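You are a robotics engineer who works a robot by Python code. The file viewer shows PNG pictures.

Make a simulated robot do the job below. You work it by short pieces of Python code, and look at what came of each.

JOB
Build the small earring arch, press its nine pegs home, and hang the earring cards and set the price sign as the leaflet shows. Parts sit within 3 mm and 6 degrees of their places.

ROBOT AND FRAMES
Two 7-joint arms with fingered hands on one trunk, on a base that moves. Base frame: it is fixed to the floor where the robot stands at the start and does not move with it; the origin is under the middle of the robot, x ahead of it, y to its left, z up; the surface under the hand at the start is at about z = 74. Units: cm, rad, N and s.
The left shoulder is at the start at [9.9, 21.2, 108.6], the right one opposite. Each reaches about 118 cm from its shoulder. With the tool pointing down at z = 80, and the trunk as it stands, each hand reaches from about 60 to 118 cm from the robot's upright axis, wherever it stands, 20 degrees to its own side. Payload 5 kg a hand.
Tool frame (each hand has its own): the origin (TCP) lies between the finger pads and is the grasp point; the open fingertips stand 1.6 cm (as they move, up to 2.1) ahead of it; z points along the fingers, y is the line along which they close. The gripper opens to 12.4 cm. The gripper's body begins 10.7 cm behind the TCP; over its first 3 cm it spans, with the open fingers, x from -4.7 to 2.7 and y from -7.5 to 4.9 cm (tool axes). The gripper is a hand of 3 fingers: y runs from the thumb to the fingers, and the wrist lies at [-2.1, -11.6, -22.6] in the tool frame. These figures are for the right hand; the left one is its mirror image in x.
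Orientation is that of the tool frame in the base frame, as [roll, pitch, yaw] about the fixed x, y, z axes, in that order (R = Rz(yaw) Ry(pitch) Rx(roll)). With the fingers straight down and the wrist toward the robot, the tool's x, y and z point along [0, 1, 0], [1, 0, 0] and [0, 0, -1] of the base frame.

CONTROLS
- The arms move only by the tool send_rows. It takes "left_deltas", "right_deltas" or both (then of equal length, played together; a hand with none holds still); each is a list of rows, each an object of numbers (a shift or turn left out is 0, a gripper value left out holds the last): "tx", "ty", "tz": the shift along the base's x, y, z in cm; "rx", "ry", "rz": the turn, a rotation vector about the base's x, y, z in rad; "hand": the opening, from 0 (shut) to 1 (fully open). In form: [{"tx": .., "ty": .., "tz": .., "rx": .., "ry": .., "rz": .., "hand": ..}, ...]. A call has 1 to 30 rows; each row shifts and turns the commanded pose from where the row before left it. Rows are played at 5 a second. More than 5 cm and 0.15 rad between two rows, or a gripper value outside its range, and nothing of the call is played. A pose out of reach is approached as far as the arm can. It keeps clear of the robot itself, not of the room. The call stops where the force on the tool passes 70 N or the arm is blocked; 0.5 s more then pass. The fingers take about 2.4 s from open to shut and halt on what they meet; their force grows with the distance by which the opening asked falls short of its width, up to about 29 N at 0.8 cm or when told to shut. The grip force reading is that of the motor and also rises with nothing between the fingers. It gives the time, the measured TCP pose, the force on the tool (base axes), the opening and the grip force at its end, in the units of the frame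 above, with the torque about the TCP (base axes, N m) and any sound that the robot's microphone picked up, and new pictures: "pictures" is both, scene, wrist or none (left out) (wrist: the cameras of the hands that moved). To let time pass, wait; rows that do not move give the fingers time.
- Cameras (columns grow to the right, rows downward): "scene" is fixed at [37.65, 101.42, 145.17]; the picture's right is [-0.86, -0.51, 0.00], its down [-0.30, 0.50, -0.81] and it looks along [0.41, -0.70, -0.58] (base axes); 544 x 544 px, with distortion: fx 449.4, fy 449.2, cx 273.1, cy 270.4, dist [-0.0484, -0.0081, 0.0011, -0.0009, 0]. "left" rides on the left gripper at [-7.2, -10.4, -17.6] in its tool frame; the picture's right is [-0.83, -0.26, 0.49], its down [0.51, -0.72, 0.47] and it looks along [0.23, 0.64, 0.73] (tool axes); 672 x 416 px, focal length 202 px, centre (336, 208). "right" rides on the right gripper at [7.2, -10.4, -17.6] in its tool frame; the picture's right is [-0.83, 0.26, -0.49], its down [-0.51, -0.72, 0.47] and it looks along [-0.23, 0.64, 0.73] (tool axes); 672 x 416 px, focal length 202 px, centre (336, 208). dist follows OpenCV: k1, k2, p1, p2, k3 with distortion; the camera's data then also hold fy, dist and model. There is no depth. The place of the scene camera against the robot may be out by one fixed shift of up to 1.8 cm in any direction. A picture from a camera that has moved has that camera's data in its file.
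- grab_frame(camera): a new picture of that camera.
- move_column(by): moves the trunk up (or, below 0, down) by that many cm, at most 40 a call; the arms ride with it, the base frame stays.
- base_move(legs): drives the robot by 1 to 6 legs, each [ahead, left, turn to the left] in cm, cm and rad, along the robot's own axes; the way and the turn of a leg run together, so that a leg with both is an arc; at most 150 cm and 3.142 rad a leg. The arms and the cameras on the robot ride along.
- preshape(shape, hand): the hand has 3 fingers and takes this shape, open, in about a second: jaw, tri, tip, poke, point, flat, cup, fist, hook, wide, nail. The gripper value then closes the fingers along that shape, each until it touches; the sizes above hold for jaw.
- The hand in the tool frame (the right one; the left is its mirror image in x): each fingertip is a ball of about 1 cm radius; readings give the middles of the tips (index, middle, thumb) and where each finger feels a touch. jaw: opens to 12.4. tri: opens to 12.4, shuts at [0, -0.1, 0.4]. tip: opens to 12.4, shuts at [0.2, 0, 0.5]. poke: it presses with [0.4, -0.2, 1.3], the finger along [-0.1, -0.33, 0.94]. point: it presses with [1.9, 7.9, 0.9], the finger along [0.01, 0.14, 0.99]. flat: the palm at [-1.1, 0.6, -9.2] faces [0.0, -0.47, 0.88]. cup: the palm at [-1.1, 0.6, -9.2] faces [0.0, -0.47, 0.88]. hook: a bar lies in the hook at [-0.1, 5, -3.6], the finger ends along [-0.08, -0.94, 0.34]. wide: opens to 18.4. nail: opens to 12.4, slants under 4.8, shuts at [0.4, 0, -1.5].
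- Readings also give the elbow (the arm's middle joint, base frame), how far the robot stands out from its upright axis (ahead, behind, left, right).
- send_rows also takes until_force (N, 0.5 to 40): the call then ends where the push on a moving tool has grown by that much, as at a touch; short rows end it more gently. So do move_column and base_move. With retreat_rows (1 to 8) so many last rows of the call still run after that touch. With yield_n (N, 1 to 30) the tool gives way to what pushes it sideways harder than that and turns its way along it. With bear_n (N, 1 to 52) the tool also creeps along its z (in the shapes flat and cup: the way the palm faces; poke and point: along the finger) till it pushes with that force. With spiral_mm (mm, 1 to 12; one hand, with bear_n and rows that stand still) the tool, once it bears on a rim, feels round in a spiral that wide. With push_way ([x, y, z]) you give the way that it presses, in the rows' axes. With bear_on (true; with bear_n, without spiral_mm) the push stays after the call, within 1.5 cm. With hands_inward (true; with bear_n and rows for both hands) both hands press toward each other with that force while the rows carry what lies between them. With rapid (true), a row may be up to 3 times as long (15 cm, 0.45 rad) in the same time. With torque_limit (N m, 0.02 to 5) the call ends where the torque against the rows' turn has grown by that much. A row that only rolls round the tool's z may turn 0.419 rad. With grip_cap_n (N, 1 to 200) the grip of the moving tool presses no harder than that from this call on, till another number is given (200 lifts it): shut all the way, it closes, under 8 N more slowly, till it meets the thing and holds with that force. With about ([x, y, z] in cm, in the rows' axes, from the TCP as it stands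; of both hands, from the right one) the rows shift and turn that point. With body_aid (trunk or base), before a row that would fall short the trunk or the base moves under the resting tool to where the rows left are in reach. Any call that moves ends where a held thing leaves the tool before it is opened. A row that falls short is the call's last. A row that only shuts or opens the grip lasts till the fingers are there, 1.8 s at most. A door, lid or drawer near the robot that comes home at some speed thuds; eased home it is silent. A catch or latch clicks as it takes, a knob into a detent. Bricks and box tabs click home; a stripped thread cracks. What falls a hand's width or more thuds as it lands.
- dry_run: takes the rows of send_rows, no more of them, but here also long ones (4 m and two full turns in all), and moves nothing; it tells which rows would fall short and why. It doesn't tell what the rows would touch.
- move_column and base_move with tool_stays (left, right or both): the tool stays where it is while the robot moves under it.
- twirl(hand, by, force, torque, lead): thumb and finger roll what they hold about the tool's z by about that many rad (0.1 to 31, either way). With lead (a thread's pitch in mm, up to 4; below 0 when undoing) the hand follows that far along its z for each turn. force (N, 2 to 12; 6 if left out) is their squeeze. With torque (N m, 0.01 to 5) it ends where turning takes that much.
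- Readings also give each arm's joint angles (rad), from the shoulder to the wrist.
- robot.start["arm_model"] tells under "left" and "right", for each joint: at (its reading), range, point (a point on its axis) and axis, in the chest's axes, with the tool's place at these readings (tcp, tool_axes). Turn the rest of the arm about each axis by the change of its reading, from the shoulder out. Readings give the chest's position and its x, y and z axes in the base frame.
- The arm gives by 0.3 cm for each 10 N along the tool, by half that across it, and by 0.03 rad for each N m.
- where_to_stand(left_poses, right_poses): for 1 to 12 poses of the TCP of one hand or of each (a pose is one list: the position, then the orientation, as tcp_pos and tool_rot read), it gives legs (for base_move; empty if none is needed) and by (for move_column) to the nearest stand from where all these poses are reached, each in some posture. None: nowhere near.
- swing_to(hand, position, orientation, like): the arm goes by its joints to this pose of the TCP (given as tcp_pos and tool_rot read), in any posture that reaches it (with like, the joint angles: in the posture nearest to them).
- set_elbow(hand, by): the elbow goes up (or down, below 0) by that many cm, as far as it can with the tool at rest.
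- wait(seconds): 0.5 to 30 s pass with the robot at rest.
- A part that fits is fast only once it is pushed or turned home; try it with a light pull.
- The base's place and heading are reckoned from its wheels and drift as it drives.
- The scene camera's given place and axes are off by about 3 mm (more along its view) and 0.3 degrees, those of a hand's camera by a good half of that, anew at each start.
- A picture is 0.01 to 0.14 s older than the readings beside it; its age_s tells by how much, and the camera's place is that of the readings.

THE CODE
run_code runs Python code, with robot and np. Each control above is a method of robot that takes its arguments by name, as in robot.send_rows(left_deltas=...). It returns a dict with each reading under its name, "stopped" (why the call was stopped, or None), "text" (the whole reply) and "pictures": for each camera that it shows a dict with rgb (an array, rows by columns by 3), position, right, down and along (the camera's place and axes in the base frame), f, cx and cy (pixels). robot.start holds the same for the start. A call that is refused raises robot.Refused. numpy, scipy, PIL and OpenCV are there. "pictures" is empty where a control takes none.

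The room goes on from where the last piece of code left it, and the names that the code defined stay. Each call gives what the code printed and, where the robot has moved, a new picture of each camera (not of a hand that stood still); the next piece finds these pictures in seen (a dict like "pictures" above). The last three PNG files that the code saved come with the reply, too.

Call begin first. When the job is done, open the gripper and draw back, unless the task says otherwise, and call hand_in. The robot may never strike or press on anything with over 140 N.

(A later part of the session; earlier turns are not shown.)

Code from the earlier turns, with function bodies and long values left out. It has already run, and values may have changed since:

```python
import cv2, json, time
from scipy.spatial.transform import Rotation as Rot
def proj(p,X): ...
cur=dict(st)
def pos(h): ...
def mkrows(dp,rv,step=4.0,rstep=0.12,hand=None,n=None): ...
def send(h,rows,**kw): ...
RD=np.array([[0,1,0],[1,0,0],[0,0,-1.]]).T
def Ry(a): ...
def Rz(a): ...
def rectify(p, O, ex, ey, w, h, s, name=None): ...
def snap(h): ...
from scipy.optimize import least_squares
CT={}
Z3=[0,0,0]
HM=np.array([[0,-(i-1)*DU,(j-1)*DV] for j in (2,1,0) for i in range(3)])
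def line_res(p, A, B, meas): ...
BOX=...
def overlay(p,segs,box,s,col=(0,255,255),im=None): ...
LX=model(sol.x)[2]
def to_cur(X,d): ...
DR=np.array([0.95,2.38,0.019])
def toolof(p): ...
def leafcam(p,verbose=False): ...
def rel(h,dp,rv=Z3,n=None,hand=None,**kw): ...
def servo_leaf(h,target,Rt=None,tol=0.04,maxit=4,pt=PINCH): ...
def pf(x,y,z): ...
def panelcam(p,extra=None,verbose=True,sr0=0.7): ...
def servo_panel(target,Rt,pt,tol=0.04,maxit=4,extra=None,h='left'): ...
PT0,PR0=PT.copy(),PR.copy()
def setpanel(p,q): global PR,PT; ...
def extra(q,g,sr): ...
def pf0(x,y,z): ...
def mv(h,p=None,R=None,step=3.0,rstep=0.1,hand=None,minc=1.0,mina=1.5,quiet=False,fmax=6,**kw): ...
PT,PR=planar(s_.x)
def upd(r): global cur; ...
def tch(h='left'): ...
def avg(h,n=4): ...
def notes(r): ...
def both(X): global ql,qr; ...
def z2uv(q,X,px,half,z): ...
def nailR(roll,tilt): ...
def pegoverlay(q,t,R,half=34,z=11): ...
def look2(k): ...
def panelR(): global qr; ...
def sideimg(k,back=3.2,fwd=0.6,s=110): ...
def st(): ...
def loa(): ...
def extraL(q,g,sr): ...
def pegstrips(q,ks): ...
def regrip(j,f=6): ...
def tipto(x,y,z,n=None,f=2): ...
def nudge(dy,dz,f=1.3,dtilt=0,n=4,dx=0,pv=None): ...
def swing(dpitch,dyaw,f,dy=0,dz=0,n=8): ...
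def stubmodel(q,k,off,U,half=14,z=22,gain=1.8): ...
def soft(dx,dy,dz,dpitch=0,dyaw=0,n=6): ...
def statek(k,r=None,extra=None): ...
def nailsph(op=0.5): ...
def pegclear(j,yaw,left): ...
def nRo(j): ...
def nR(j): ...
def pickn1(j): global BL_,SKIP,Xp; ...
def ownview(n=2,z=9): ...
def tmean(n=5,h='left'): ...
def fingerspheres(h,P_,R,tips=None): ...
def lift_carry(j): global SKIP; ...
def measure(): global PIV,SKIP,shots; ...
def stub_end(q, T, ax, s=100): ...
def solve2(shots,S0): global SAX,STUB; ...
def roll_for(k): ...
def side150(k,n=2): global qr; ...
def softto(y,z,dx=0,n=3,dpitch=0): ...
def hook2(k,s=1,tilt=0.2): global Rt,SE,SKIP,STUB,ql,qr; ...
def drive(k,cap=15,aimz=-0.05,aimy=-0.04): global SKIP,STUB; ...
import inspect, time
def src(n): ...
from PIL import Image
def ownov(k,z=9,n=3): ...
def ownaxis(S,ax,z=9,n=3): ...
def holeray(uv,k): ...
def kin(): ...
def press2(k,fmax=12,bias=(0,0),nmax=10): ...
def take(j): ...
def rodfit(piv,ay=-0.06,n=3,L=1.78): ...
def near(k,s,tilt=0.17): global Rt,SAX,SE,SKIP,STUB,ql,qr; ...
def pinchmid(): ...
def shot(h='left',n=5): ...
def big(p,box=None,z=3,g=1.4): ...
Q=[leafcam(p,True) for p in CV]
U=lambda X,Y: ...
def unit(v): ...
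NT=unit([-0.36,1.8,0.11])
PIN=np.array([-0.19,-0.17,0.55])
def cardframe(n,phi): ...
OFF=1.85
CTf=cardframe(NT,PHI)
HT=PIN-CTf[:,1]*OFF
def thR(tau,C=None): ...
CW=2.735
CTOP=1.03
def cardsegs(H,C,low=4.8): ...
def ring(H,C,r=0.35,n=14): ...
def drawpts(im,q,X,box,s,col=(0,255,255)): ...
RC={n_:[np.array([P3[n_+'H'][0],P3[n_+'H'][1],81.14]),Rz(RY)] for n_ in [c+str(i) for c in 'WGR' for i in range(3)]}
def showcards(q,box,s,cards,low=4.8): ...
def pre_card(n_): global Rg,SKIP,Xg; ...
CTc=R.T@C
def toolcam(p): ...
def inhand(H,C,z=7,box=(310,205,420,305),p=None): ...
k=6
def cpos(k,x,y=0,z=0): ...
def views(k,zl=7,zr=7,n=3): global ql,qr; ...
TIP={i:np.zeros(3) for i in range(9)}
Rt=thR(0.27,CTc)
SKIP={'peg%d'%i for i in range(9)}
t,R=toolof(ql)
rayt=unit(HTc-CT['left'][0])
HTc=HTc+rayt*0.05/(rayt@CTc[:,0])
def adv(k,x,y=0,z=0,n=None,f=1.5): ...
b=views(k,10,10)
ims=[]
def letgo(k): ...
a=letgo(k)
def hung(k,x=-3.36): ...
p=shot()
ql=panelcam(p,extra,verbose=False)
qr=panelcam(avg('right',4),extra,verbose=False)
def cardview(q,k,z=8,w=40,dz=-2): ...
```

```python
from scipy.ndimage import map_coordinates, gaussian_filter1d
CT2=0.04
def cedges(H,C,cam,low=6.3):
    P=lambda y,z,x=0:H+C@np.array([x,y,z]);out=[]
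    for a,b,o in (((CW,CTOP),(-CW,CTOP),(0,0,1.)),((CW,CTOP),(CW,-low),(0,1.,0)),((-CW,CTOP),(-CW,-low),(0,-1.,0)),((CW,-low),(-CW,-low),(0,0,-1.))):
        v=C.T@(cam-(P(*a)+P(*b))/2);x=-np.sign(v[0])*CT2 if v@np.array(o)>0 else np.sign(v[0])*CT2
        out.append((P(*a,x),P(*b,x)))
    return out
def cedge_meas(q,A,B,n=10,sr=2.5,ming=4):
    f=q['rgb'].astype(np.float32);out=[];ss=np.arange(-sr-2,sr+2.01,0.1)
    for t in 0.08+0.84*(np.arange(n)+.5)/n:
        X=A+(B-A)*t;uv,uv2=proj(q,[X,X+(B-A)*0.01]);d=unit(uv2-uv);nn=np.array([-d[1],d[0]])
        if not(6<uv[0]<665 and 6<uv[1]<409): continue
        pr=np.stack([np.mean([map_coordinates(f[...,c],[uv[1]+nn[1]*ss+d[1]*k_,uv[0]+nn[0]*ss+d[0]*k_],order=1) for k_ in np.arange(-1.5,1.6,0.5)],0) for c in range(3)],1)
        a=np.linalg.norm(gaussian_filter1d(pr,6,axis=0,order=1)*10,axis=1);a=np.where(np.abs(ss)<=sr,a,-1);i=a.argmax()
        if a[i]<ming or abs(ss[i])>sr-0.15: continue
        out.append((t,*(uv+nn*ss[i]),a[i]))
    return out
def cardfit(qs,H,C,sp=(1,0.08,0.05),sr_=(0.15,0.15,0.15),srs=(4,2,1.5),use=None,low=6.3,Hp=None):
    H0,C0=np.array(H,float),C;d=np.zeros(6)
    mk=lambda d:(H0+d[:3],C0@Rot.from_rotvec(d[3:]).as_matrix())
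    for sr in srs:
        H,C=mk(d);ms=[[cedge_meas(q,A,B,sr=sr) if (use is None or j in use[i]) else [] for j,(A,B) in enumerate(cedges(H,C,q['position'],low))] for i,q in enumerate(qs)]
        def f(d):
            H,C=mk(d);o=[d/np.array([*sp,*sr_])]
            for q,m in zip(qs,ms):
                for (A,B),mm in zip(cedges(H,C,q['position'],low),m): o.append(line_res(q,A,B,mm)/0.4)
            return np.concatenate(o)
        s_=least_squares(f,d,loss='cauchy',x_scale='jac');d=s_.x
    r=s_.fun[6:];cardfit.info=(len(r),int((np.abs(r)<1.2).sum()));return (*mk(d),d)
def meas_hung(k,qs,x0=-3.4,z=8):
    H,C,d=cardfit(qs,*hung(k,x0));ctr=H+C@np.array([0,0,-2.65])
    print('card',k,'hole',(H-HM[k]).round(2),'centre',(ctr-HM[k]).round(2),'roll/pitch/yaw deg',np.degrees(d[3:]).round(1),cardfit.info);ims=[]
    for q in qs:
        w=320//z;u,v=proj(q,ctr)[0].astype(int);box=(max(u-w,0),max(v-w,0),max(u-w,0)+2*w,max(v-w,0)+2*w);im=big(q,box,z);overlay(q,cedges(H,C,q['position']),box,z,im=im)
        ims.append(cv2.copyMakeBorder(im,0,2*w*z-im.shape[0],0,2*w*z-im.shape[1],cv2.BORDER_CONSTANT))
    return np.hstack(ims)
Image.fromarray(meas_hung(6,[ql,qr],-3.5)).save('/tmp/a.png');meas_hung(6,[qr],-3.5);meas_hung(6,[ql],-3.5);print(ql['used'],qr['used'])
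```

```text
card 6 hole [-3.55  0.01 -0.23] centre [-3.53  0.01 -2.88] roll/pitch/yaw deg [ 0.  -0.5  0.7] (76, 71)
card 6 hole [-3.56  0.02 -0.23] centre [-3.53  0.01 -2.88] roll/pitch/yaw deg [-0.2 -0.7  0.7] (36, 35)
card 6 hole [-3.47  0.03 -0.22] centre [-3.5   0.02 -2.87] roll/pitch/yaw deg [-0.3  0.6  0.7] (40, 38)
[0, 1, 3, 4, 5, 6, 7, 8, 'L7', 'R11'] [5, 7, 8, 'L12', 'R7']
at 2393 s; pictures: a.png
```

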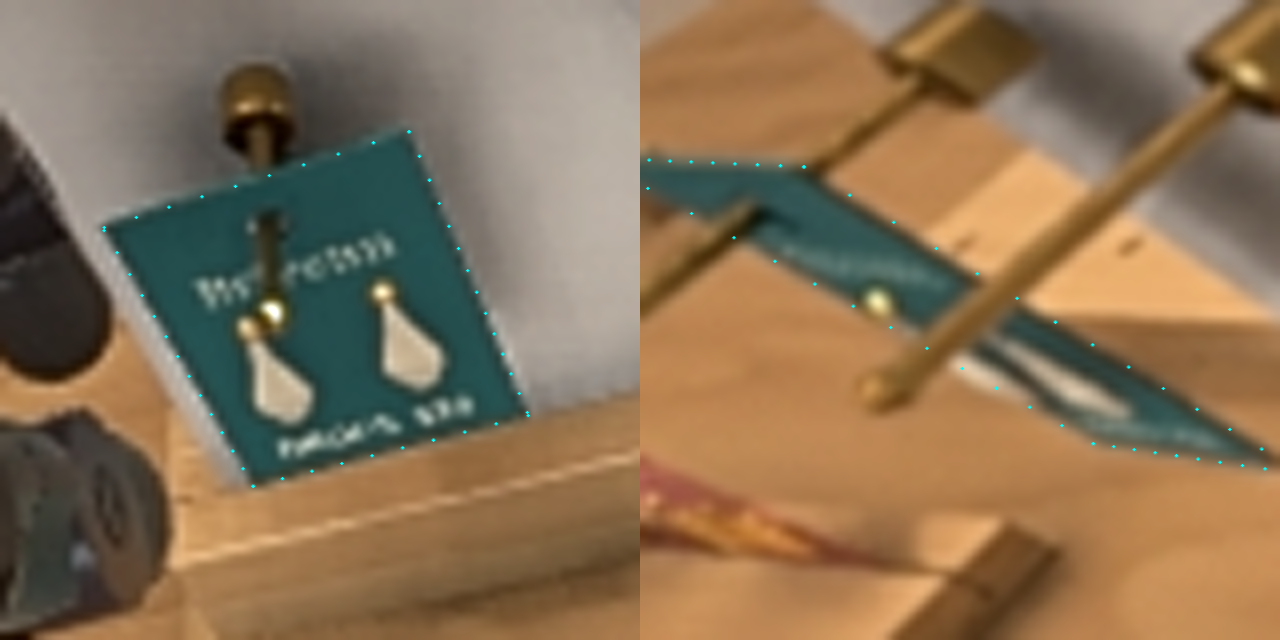

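```python
def regrip(k,H):
    global ql,Rt,SKIP
    SKIP={'peg%d'%i for i in range(9)};Rt=thR(0.27,CTf);X=H+[0,OFF,0]
    if abs(cur['left_opening']-0.95)>0.3: send('left',[dict(hand=0.09),{}],grip_cap_n=5)
    mv('left',pf(*(X+[0,0.15,2.9]-Rt@PIN)),PR@Rt,step=1.2,quiet=True,minc=0.3)
    ql=servo_panel(X+[0,0.15,2.6],Rt,PIN,extra=extra,tol=0.08,maxit=3)
    r=send('left',mkrows(PR@np.array([0,-0.15,-2.55]),Z3,n=10),until_force=1.5);notes(r)
    ql=servo_panel(X,Rt,PIN,extra=extra,tol=0.07,maxit=3)
    r=send('left',[dict(hand=h_) for h_ in (0.06,0.04,0.02,0)]+[{},{},{}],grip_cap_n=4);notes(r);print(tch())
def inhand_fit(k,show=True,z=9):
    global HTc,CTc,ql,qr
    p=shot('left',3);ql=panelcam(p,extra,verbose=False);setpanel(p,ql);qr=panelcam(avg('right',3),extra,verbose=False);t,R=toolof(ql)
    H,C,d=cardfit([ql,qr],t+R@HTc,R@CTc,sp=(0.15,0.15,0.15),sr_=(0.08,0.08,0.08),srs=(2.5,1.5),use=[(0,2,3),(0,1,2)])
    HTc,CTc=R.T@(H-t),R.T@C;print('in hand: hole',(H-HM[k]).round(2),'moved',d.round(2),cardfit.info,'panel',((PT-PT0)@PR0).round(2));ims=[]
    for q in (ql,qr):
        w=320//z;u,v=proj(q,H+C@np.array([0,0,-1]))[0].astype(int);box=(max(u-w,0),max(v-w,0),max(u-w,0)+2*w,max(v-w,0)+2*w);im=big(q,box,z);overlay(q,cedges(H,C,q['position']),box,z,im=im);drawpts(im,q,ring(H,C),box,z,(255,0,255))
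        drawpts(im,q,ring(HM[k]+TIP[k]+[-5.85,0,0],np.eye(3),0.25,8),box,z,(255,255,0))
        ims.append(cv2.copyMakeBorder(im,0,2*w*z-im.shape[0],0,2*w*z-im.shape[1],cv2.BORDER_CONSTANT))
    return np.hstack(ims)[100:520]
regrip(6,HM[6]+[-3.55,0.01,-0.2]);HTc,CTc=HT.copy(),CTf.copy()
Image.fromarray(inhand_fit(6)).save('/tmp/a.png')
```

```text
Traceback (most recent call last):
  File "code272", line 20, in <module>
    regrip(6,HM[6]+[-3.55,0.01,-0.2]);HTc,CTc=HT.copy(),CTf.copy()
    ~~~~~~^^^^^^^^^^^^^^^^^^^^^^^^^^^
  File "code272", line 5, in regrip
    mv('left',pf(*(X+[0,0.15,2.9]-Rt@PIN)),PR@Rt,step=1.2,quiet=True,minc=0.3)
    ~~^^^^^^^^^^^^^^^^^^^^^^^^^^^^^^^^^^^^^^^^^^^^^^^^^^^^^^^^^^^^^^^^^^^^^^^^
  File "code87", line 16, in mv
    if c[1]<c0: raise RuntimeError('clearance %s at %.1f'%(c,f))
                ^^^^^^^^^^^^^^^^^^^^^^^^^^^^^^^^^^^^^^^^^^^^^^^^
RuntimeError: clearance ('panel', 0.0, 25) at 0.9
at 2393 s; pictures: none, as the robot has not moved
```

```python
def tipsph(op):
    ch=[[(-0.37,0.65+op,0.6,1.0),(-0.6,1.7+op*.9,-1.6,1.15),(-0.8,2.7+op*.6,-4.7,1.2),(-0.9,3.7,-10.3,1.2)],[(-0.05,-1.05-op,0.45,1.1),(-0.2,-2.6-op,-1.6,1.4),(-0.5,-4.8-op*.6,-6.5,1.6),(-0.5,-5,-12,2)],[(1.3,-0.4,-5.7,1.0),(1.35,1.3,-4.4,1.1),(1.4,3.6,-4.5,1.2),(1.5,3.7,-10.3,1.2)]]
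    return np.array([np.array(c[i])*(1-f)+np.array(c[i+1])*f for c in ch for i in range(3) for f in np.linspace(0,1,5)])
_fs2=fingerspheres
def fingerspheres(h,P_,R,tips=None):
    if cur[h+'_shape']=='tip' and cur[h+'_opening']<3.5 and tips is None:
        S_=tipsph(0.3*(cur[h+'_opening']>0.1)+cur[h+'_opening']/2);X=S_[:,:3]*([1,1,1] if h=='left' else [-1,1,1]);return P_+X@R.T,S_[:,3]
    return _fs2(h,P_,R,tips)
regrip(6,HM[6]+[-3.55,0.01,-0.2]);HTc,CTc=HT.copy(),CTf.copy()
Image.fromarray(inhand_fit(6)).save('/tmp/a.png')
```

```text
Traceback (most recent call last):
  File "code273", line 9, in <module>
    regrip(6,HM[6]+[-3.55,0.01,-0.2]);HTc,CTc=HT.copy(),CTf.copy()
    ~~~~~~^^^^^^^^^^^^^^^^^^^^^^^^^^^
  File "code272", line 5, in regrip
    mv('left',pf(*(X+[0,0.15,2.9]-Rt@PIN)),PR@Rt,step=1.2,quiet=True,minc=0.3)
    ~~^^^^^^^^^^^^^^^^^^^^^^^^^^^^^^^^^^^^^^^^^^^^^^^^^^^^^^^^^^^^^^^^^^^^^^^^
  File "code87", line 16, in mv
    if c[1]<c0: raise RuntimeError('clearance %s at %.1f'%(c,f))
                ^^^^^^^^^^^^^^^^^^^^^^^^^^^^^^^^^^^^^^^^^^^^^^^^
RuntimeError: clearance ('panel', 0.2, 20) at 1.0
at 2393 s; pictures: none, as the robot has not moved
```

```python
print(BOX['panel'],BOX['peg3'])
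def fclear(k,Xpin,Rt,op):
    S_=tipsph(op);X=Xpin+(S_[:,:3]-PIN)@Rt.T;o={'panel':(-X[:,0]-S_[:,3]).min()}
    for j in range(9):
        d=X-HM[j];d[:,0]=d[:,0]-np.clip(d[:,0],-6.1,0);o[j]=(np.linalg.norm(d,axis=1)-S_[:,3]-0.25).min()
    return {a:round(float(b),2) for a,b in o.items() if b<2}
for kk in (6,7,8):
    for dz in (0,2.6): print(kk,dz,fclear(kk,HM[kk]+[-3.3,OFF+dz*0.1,dz],thR(0.27,CTf),0.75))
def regrip(k,H):
    global ql,Rt,SKIP
    SKIP={'panel'}|{'peg%d'%i for i in range(9)};Rt=thR(0.27,CTf);X=H+[0,OFF,0]
    if abs(cur['left_opening']-0.8)>0.3: send('left',[dict(hand=0.08),{}],grip_cap_n=5)
    mv('left',pf(*(X+[-0.8,0.15,2.9]-Rt@PIN)),PR@Rt,step=1.2,quiet=True,minc=0.3)
    ql=servo_panel(X+[0,0.15,2.6],Rt,PIN,extra=extra,tol=0.08,maxit=3)
    r=send('left',mkrows(PR@np.array([0,-0.15,-2.55]),Z3,n=10),until_force=1.5);notes(r)
    ql=servo_panel(X,Rt,PIN,extra=extra,tol=0.07,maxit=3)
    r=send('left',[dict(hand=h_) for h_ in (0.06,0.04,0.02,0)]+[{},{},{}],grip_cap_n=4);notes(r);print(tch())
regrip(6,HM[6]+[-3.55,0.01,-0.2]);HTc,CTc=HT.copy(),CTf.copy()
Image.fromarray(inhand_fit(6)).save('/tmp/a.png')
```

```text
(array([ 72.057, -25.382, 100.8  ]), [0.9, 12.5, 24.6], np.float64(-0.15410711634501878)) (array([ 69.644, -17.133,  99.7  ]), [3.05, 0.3, 0.3], np.float64(-0.15410711634501878))
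6 0 {'panel': 0.41, 3: 1.21, 6: 0.06}
6 2.6 {'panel': 0.41, 3: 1.28, 6: 1.56}
7 0 {'panel': 0.41, 3: 1.35, 4: 1.21, 7: 0.06}
7 2.6 {'panel': 0.41, 3: 1.37, 4: 1.28, 7: 1.56}
8 0 {'panel': 0.41, 4: 1.35, 5: 1.21, 8: 0.06}
8 2.6 {'panel': 0.41, 4: 1.37, 5: 1.28, 8: 1.56}
servo err [0.027 0.059 0.054] [ 1.5  1.9 -1.5] 1 sd [0.039 0.015 0.014]
servo err [ 0.046  0.05  -0.03 ] [ 1.   1.1 -2.1] 0 sd [0.04  0.015 0.013]
[[-0.19, -0.01, 0.47], None, [-0.22, -0.14, 0.49]]
in hand: hole [-3.72 -0.06  0.16] moved [-0.13 -0.02  0.32 -0.    0.02 -0.02] (43, 29) panel [ 0.12 -0.04  0.03]
at 2402 s; pictures: scene, left, a.png
```

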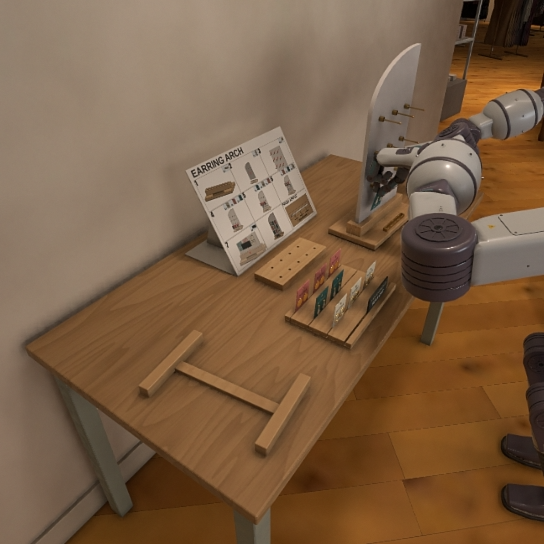

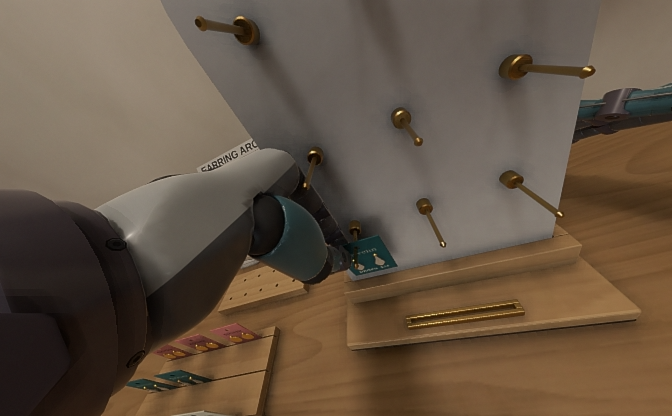

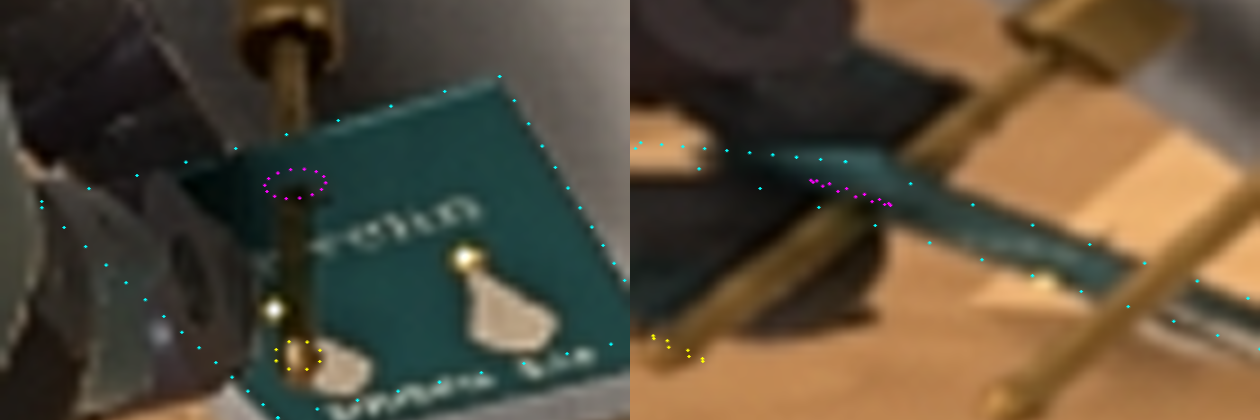

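```python
p0=pos('left');r=send('left',mkrows(PR@np.array([0.19,0,0.03]),Z3,n=4)+[{},{}]);print((pos('left')-p0)@PR)
ql=panelcam(shot(n=3),extra,verbose=False);t,R=toolof(ql);print('PIN',t+R@PIN-HM[k])
def letgo(k):
    r=send('left',[dict(hand=0.01),{}],grip_cap_n=2);notes(r)
    r=send('left',[dict(hand=h_) for h_ in (0.02,0.035,0.05,0.065,0.075)]+[{},{}]);notes(r);r=upd(robot.wait(seconds=1));notes(r)
    if tch() is not None: print('touch after opening',tch())
    r=send('left',mkrows(PR@np.array([0.0,0.25,2.5]),Z3,n=10),until_force=1.5);notes(r)
    if r['stopped']: raise RuntimeError('touch on lifting %s'%tch())
    r=rel('left',PR@np.array([-6.5,0,0.5]),n=8);notes(r)
def check(k,x0=-3.4):
    global ql,qr
    p=shot();ql=panelcam(p,extra,verbose=False);setpanel(p,ql);qr=panelcam(avg('right',4),extra,verbose=False);print('panel',((PT-PT0)@PR0).round(2),(Rot.from_matrix(PR0.T@PR).as_rotvec()*1000).round(0),ql['used'],qr['used']);return meas_hung(k,[ql,qr],x0)
letgo(k);Image.fromarray(check(k)).save('/tmp/a.png')
```

```text
[ 0.288 -0.157  0.089]
PIN [-3.382  1.792 -0.074]
panel [0.19 0.03 0.  ] [-1. -0.  1.] [0, 1, 3, 4, 5, 6, 7, 8, 'L7', 'R11'] [5, 7, 8, 'L12', 'R9']
card 6 hole [-3.27 -0.02 -0.24] centre [-3.24  0.04 -2.89] roll/pitch/yaw deg [ 1.3 -0.6  0.3] (73, 59)
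at 2412 s; pictures: scene, left, a.png
```

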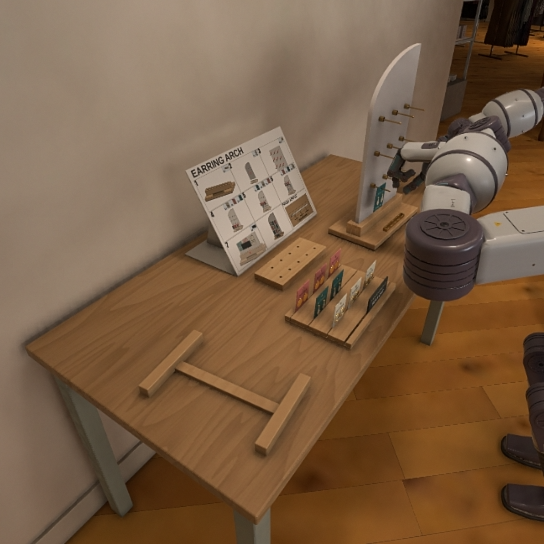

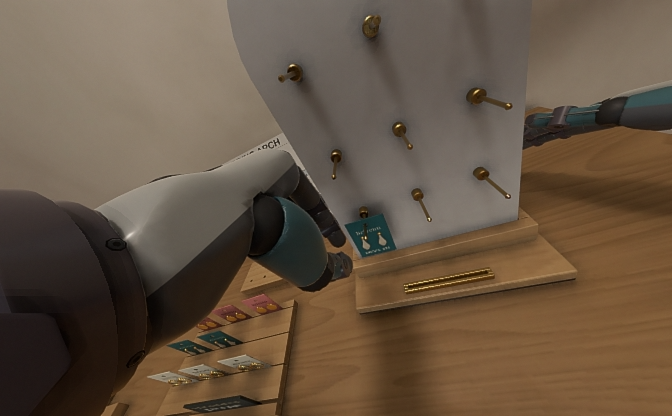

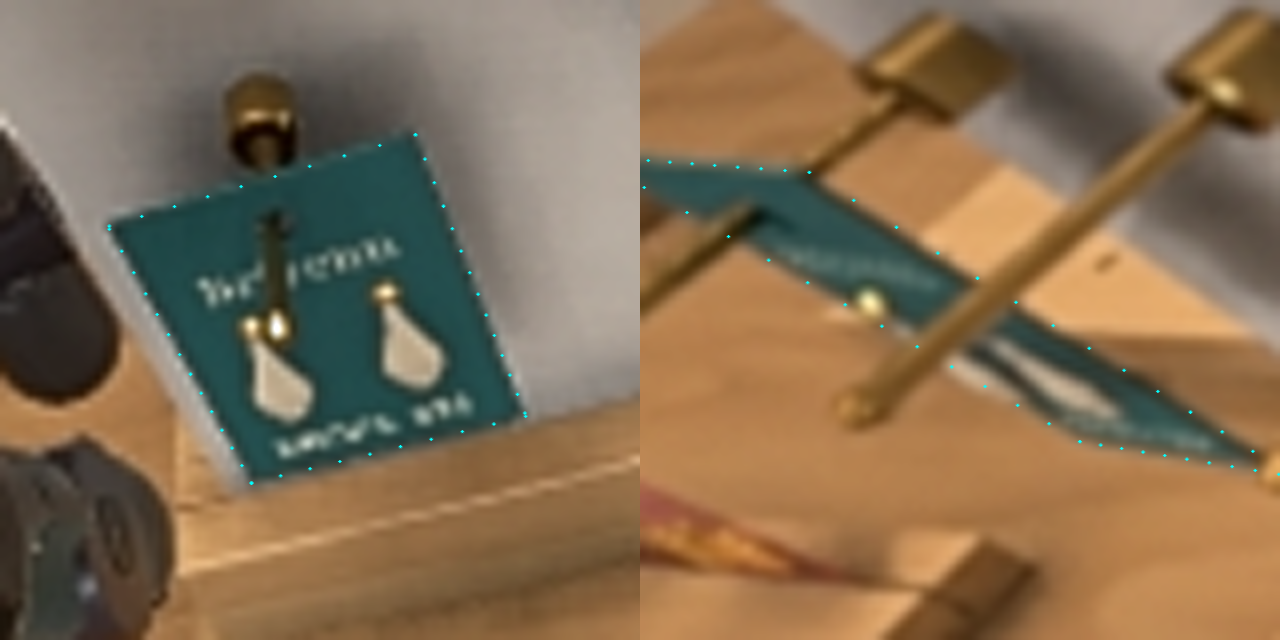

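```python
def leave():
    global SKIP
    SKIP={'peg%d'%i for i in range(9)};c=(pos('left')-PT0)@PR0
    mv('left',pf0(-11,22,max(c[2],-5)),PR0@thR(0.3,CTf),step=2.5,quiet=True);SKIP=set()
leave()
c0=LX.mean(0);nL=np.linalg.svd(LX-c0)[2][2];nL*=np.sign(nL[2]);exL=unit(np.cross([0,0,1.],nL));eyL=np.cross(exL,nL)*1;print(c0,nL,exL,eyL,((LX-c0)@exL).min(),((LX-c0)@exL).max(),((LX-c0)@eyL).min(),((LX-c0)@eyL).max())
mv('left',[72,10,93],Rz(0.0)@Ry(-0.2)@RD,quiet=True);SKIP={'pegs'}
mv('left',[82,8,88],Rz(0.0)@Ry(-0.25)@RD);pL=shot(n=10);qL=leafcam(pL,True)
sg=1 if eyL[2]<0 else -1
Image.fromarray(np.clip(rectify(qL,c0-exL*20-sg*eyL*16,exL,sg*eyL,40,32,36)*1.4,0,255).astype(np.uint8)).save('/tmp/a.png')
```

```text
[101.391   1.836  88.914] [-0.864  0.06   0.5  ] [-0.07  -0.998  0.   ] [-0.499  0.035 -0.866] -19.572211597942374 19.713470875953906 -12.312288389576777 13.860054042817811
left at [81.8   7.89 87.91] clr ('cards', 5.9, 35) aa 44.7 el [36.89, 44.17, 106.08] mj 0.62
leaf n 71 med 0.05 [ 0.05   0.173 -0.051] [-0.161  0.6   -0.759]
at 2417 s; pictures: scene, left, a.png
```

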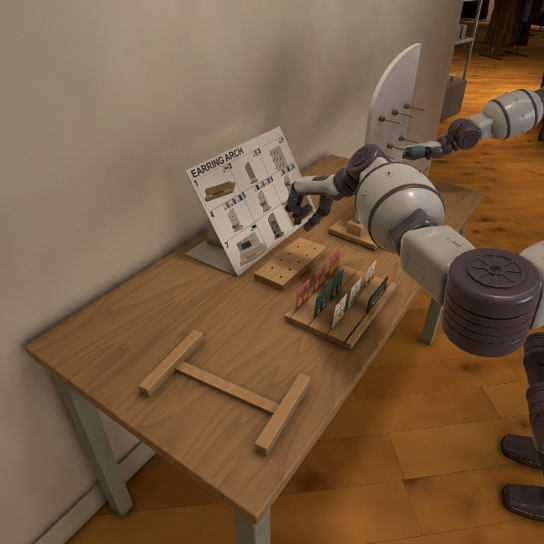

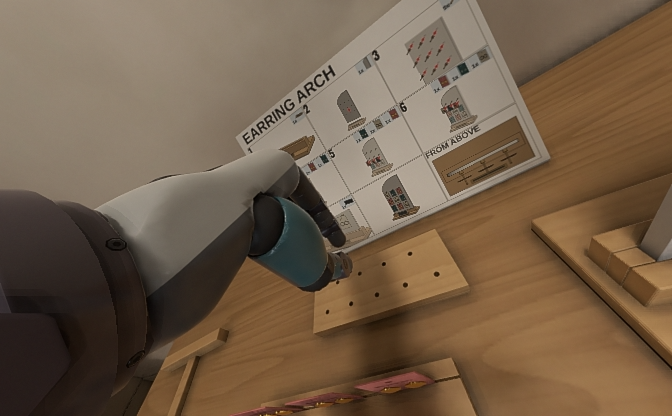

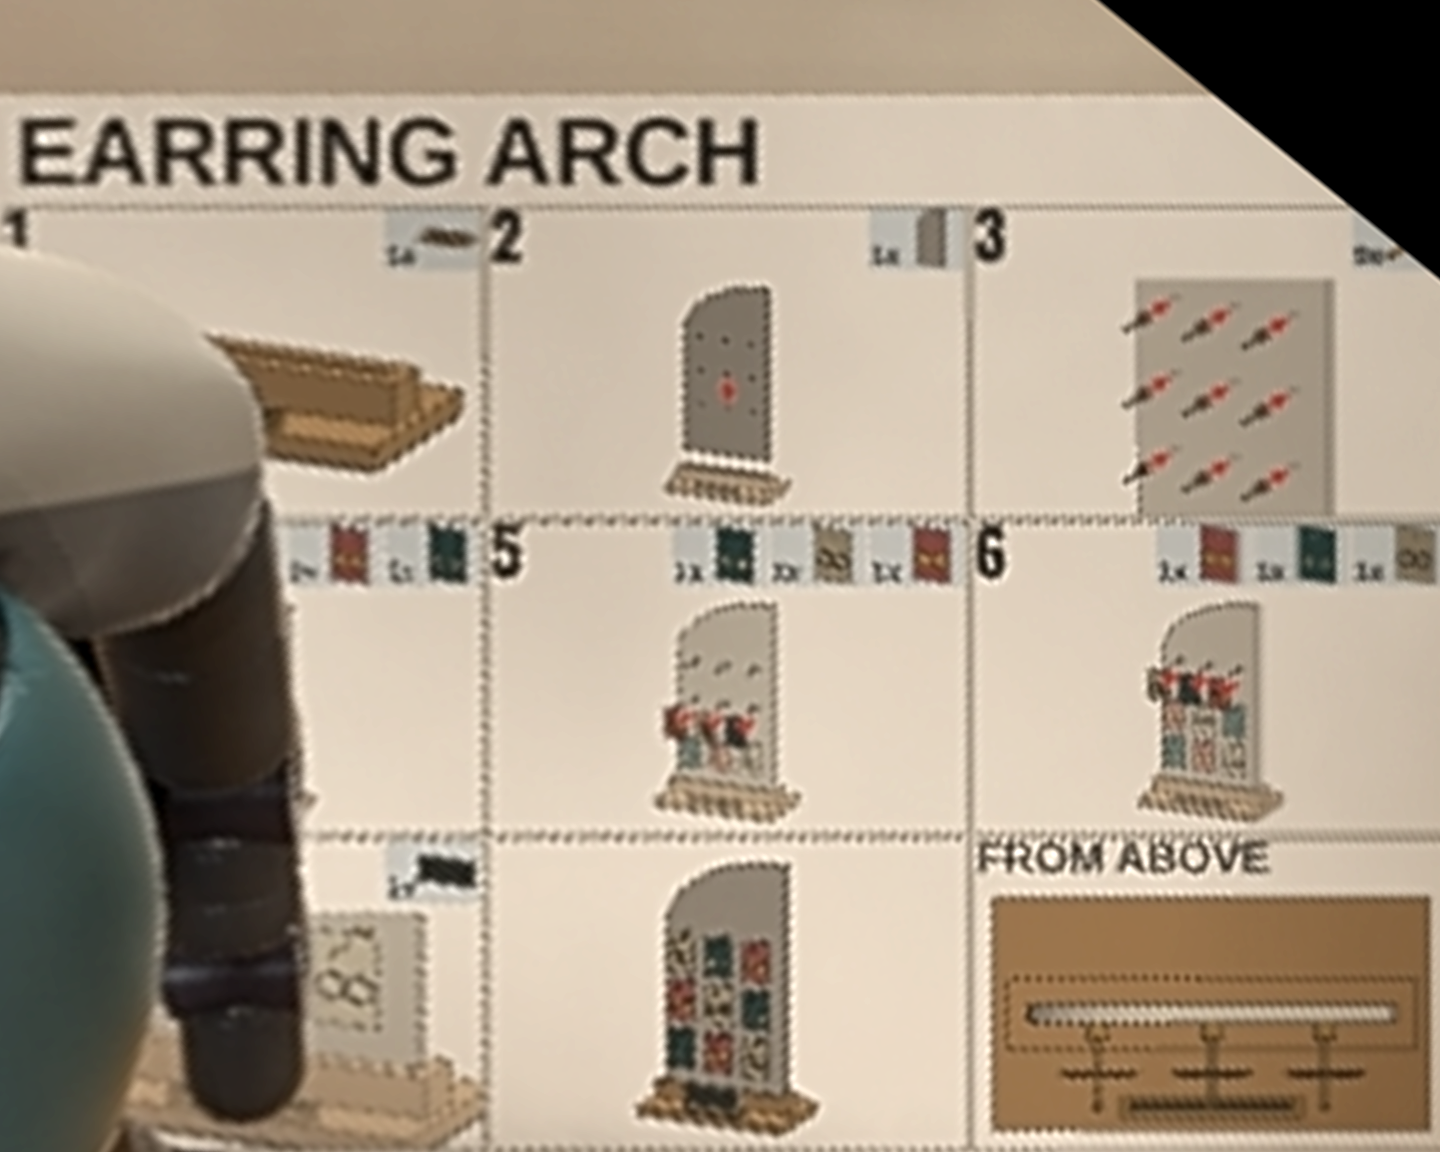

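```python
del RC['G2']
for n_ in RC:
    H,C=RC[n_];H2,C2,d=cardfit(Q[:4],H,C,sp=(0.2,0.15,0.05),sr_=(0.005,0.05,0.01),srs=(2.5,1.5),use=[(0,1,2)]*4,low=3.5);print(n_,d.round(3),cardfit.info);RC[n_]=[H2,C2]
def pre_card(n_):
    global SKIP,Xg,Rg
    H,C=RC[n_];Xg=H+C@np.array([0.0,OFF,0.0]);Rg=C@CTf.T
    Rc=Rz(-DR[2])@Rg;Xc=to_cur(Xg,DR);SKIP=set()
    if abs(cur['left_opening']-1.6)>0.4: send('left',[dict(hand=0.135),{}],grip_cap_n=5)
    mv('left',Xc+[0,0,8]-Rc@PIN,Rc,quiet=True);SKIP={'cards'}
    mv('left',Xc+[0,0,3.0]-Rc@PIN,Rc,quiet=True)
    q=servo_leaf('left',Xg+[0,0,2.7],Rg,pt=PIN,tol=0.08,maxit=3);q['rgb']=avg('left',3)['rgb'];return q
SKIP=set();mv('left',[76,10,93],quiet=True)
q=pre_card('R2');im=showcards(q,(290,200,450,320),7,RC.values());Image.fromarray(im).save('/tmp/a.png')
```

```text
W0 [ 0.044  0.054  0.108 -0.002 -0.022  0.015] (120, 111)
W1 [ 0.112 -0.011  0.101  0.001 -0.038  0.022] (120, 109)
W2 [ 0.137 -0.076  0.09   0.009 -0.034  0.018] (116, 101)
G0 [ 0.028  0.025 -0.012  0.    -0.034  0.02 ] (115, 107)
G1 [ 0.005  0.032 -0.     0.003 -0.023  0.014] (102, 89)
R0 [-0.088  0.07   0.02  -0.001 -0.01  -0.004] (86, 65)
R1 [-0.042  0.022  0.015  0.002 -0.085  0.022] (92, 71)
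R2 [ 0.108 -0.076  0.004 -0.    -0.069  0.01 ] (102, 82)
servo err [ 0.034  0.04  -0.036] [-2.215  1.345  0.186] 1
at 2422 s; pictures: scene, left, a.png
```

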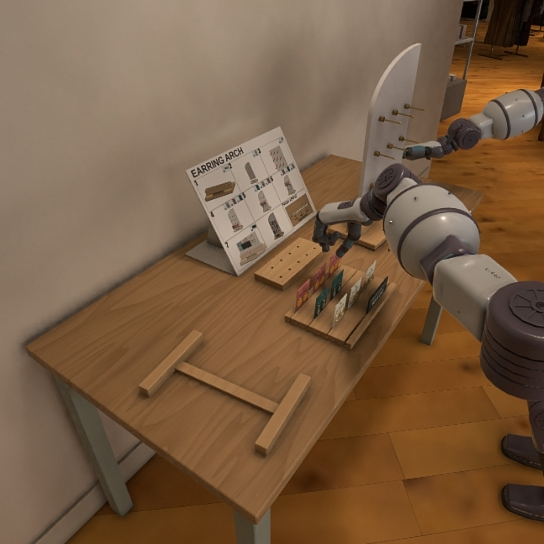

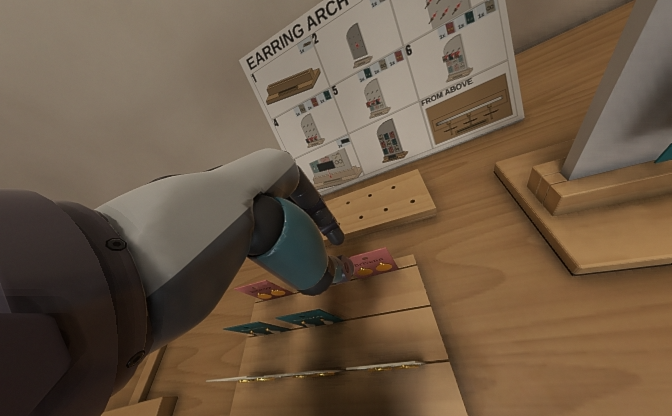

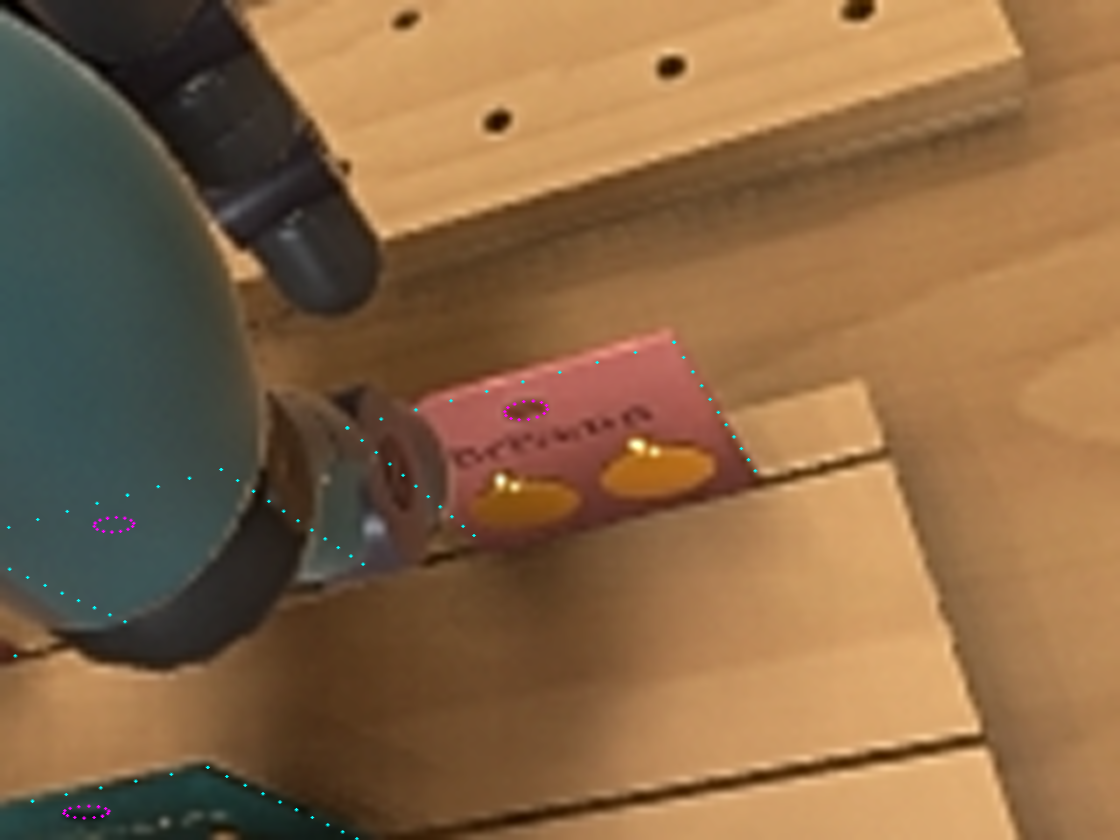

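```python
def take_card(n_):
    global HTc,CTc,SKIP
    r=rel('left',[0,0,-2.6],n=8,until_force=1.5)
    if r['stopped']: raise RuntimeError('touch on the way down')
    q=servo_leaf('left',Xg,Rg,pt=PIN,tol=0.06,maxit=3)
    r=send('left',[dict(hand=0),{},{},{},{}],grip_cap_n=6);notes(r)
    q=leafcam(snap('left'));t,R=toolof(q);H,C=RC[n_];HTc=R.T@(H-t);CTc=R.T@C;rayt=unit(HTc-CT['left'][0]);HTc=HTc+rayt*0.6*((PIN-HTc)@NT)/(rayt@NT);print('HTc',HTc,tch(),cur['left_wrist_force'])
    r=rel('left',[0,0,2.2],n=8,until_force=2)
    if r['stopped']: raise RuntimeError('stuck')
    r=rel('left',[0,0,7],n=8);notes(r);del RC[n_]
    if tch() is None: raise RuntimeError('lost')
def bring(k,tau=0.27):
    global SKIP,Rt,ql
    SKIP=set();Rt=thR(0.36,CTc);z=HM[k][2]
    mv('left',pf0(-11,22,max(z,-5)),PR0@Rt,step=2.5,rstep=0.06,quiet=True)
    SKIP={'peg%d'%i for i in range(9)}
    mv('left',pf0(*(HM[k]+[-10,0,0]-Rt@HTc)),PR0@Rt,step=2,quiet=True)
    a=views(k,8,8);Rt=thR(tau,CTc)
    return a
k=7;take_card('R2');Image.fromarray(bring(k)).save('/tmp/a.png');print(cur['left_elbow'])
```

```text
servo err [ 0.035 -0.034  0.012] [-2.246  1.387 -0.119] 1
HTc [-2.034 -0.537  0.664] [[-0.19, -0.17, 0.49], None, [-0.18, -0.26, 0.42]] [1.5, -0.5, 0.0]
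hole [-10.06   0.13   0.08] [0, 1, 4, 5, 7, 8, 'L5', 'R13'] [5, 7, 8, 'L13', 'R9']
[48.78, 26.62, 101.75]
at 2438 s; pictures: scene, left, a.png
```

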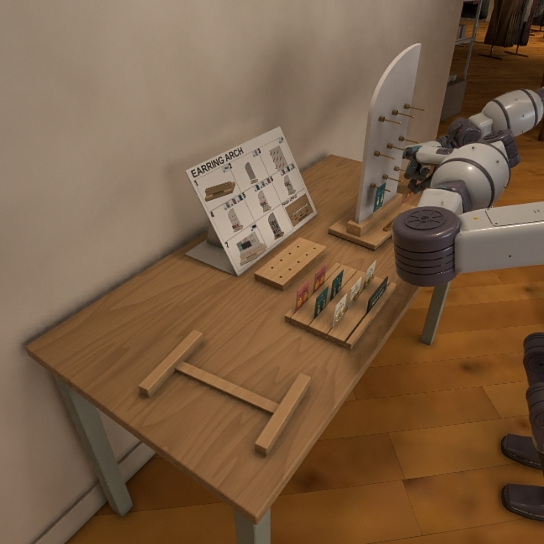

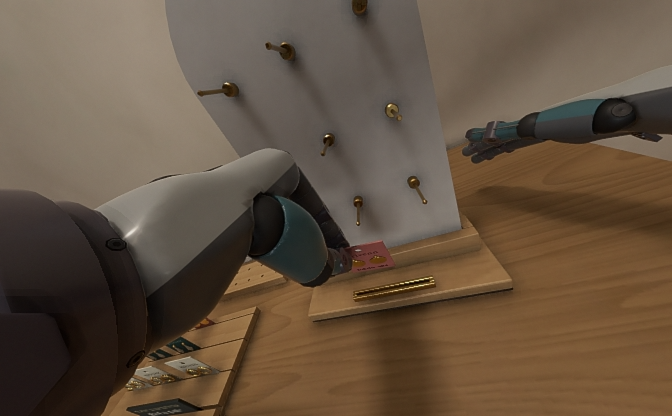

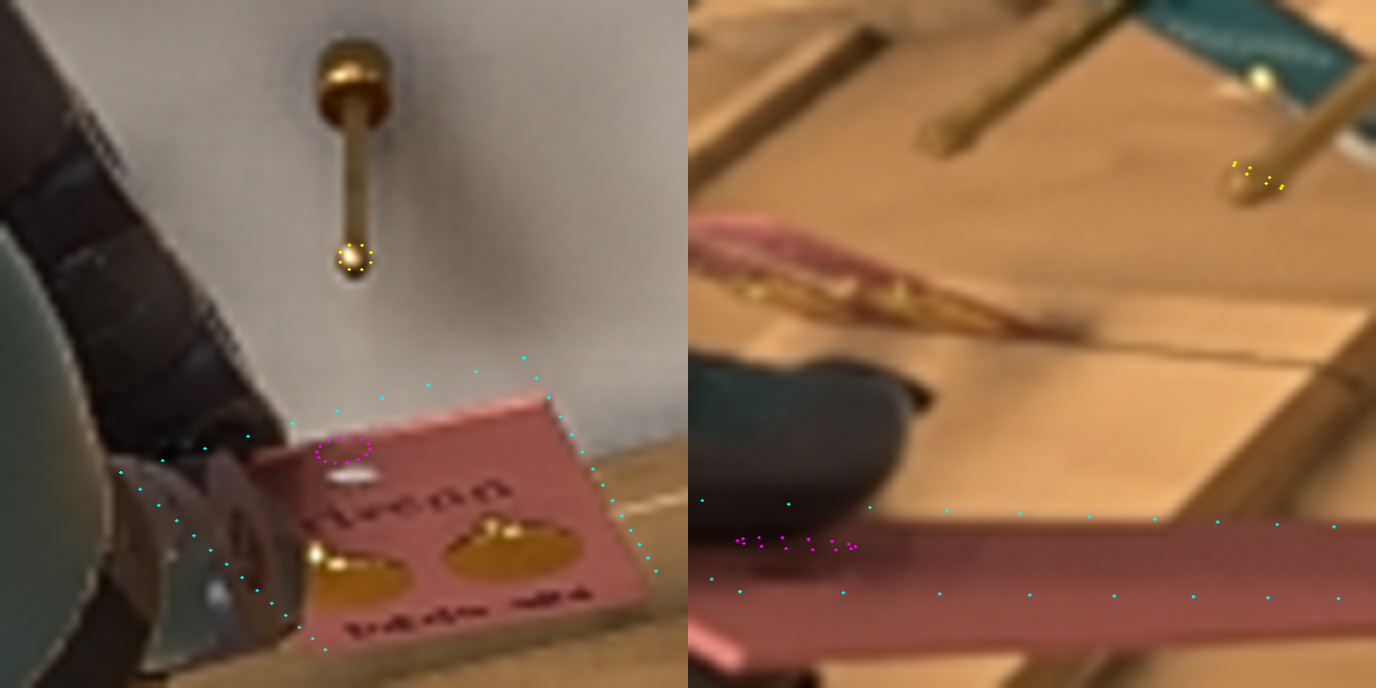

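```python
from scipy.ndimage import gaussian_filter
def gradc(q,s=0.9):
    f=q['rgb'].astype(np.float32);return np.stack([gaussian_filter(f,(s,s,0),order=(0,1,0)),gaussian_filter(f,(s,s,0),order=(1,0,0))])
def edge_score(q,G,segs,n=10):
    tt=np.linspace(0.1,0.9,n)[:,None];s_=0
    for A,B in segs:
        uv=proj(q,A+(B-A)*tt);d=unit(uv[-1]-uv[0]);u=np.clip(uv[:,0].round().astype(int),0,671);v=np.clip(uv[:,1].round().astype(int),0,415)
        g=-d[1]*G[0][v,u]+d[0]*G[1][v,u];s_+=np.minimum(np.linalg.norm(g,axis=1),12).mean()
    return s_
def inhand_fit(k,z=8,coarse_=True,useR=(0,1,2,3)):
    global HTc,CTc,ql,qr
    p=shot('left',3);ql=panelcam(p,extra,verbose=False);setpanel(p,ql);qr=panelcam(avg('right',3),extra,verbose=False);t,R=toolof(ql)
    H,C=t+R@HTc,R@CTc;Pn=t+R@PIN
    if coarse_:
        Gl,Gr=gradc(ql),gradc(qr,1.2);best=None
        for ya in np.arange(-0.33,0.34,0.03):
            for pi_ in np.arange(-0.15,0.16,0.025):
                for ro in (-0.09,-0.06,-0.03,0,0.03):
                    D=C@Rot.from_rotvec([ro,pi_,ya]).as_matrix()@C.T;H2,C2=Pn+D@(H-Pn),D@C;el=cedges(H2,C2,ql['position']);er=cedges(H2,C2,qr['position'])
                    el=[((el[0][0]*0.6+el[0][1]*0.4),el[0][1]),el[2],((el[3][0]*0.8+el[3][1]*0.2),el[3][1])]
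                    sc=edge_score(ql,Gl,el)+0.7*edge_score(qr,Gr,[er[j] for j in useR])
                    if best is None or sc>best[0]: best=(sc,H2,C2,(ro,pi_,ya))
        _,H,C,b=best;print('coarse',np.round(b,2))
    H,C,d=cardfit([ql,qr],H,C,sp=(0.1,0.1,0.1),sr_=(0.04,0.04,0.04),srs=(2.0,1.5),use=[(0,2,3),useR])
    HTc,CTc=R.T@(H-t),R.T@C;print('in hand: hole',(H-HM[k]).round(2),'HTc',HTc.round(2),'n',CTc[:,0].round(2),'moved',d.round(2),cardfit.info,'pin off',round((PIN-HTc)@CTc[:,0],2),'panel',((PT-PT0)@PR0).round(2));ims=[]
    for q,zz in ((ql,z+2),(qr,z-2)):
        w=320//zz;u,v=proj(q,H+C@np.array([0,0,-1.5]))[0].astype(int);box=(max(u-w,0),max(v-w,0),max(u-w,0)+2*w,max(v-w,0)+2*w);im=big(q,box,zz);overlay(q,cedges(H,C,q['position']),box,zz,im=im);drawpts(im,q,ring(H,C),box,zz,(255,0,255))
        drawpts(im,q,ring(HM[k]+TIP[k]+[-5.85,0,0],np.eye(3),0.25,8),box,zz,(255,255,0))
        ims.append(cv2.copyMakeBorder(im,0,640-im.shape[0],0,640-im.shape[1],cv2.BORDER_CONSTANT))
    return np.hstack(ims)
t0=time.time();Image.fromarray(inhand_fit(k)).save('/tmp/a.png');print(time.time()-t0,tch(),cur['left_fingertips'])
```

```text
coarse [ 0.03 -0.03 -0.09]
in hand: hole [-10.28   0.01  -0.21] HTc [-2.09 -0.88  0.84] n [-0.26  0.97  0.03] moved [-0.09 -0.14 -0.17  0.02 -0.01  0.03] (58, 43) pin off 0.19 panel [ 0.13 -0.02  0.03]
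11.269307613372803 [[-0.21, -0.31, 0.34], None, [-0.23, -0.38, 0.35]] [[-0.37, 0.29, 0.47], [1.26, -0.32, -7.07], [-0.02, -1.32, 0.32]]
at 2439 s; pictures: scene, a.png
```

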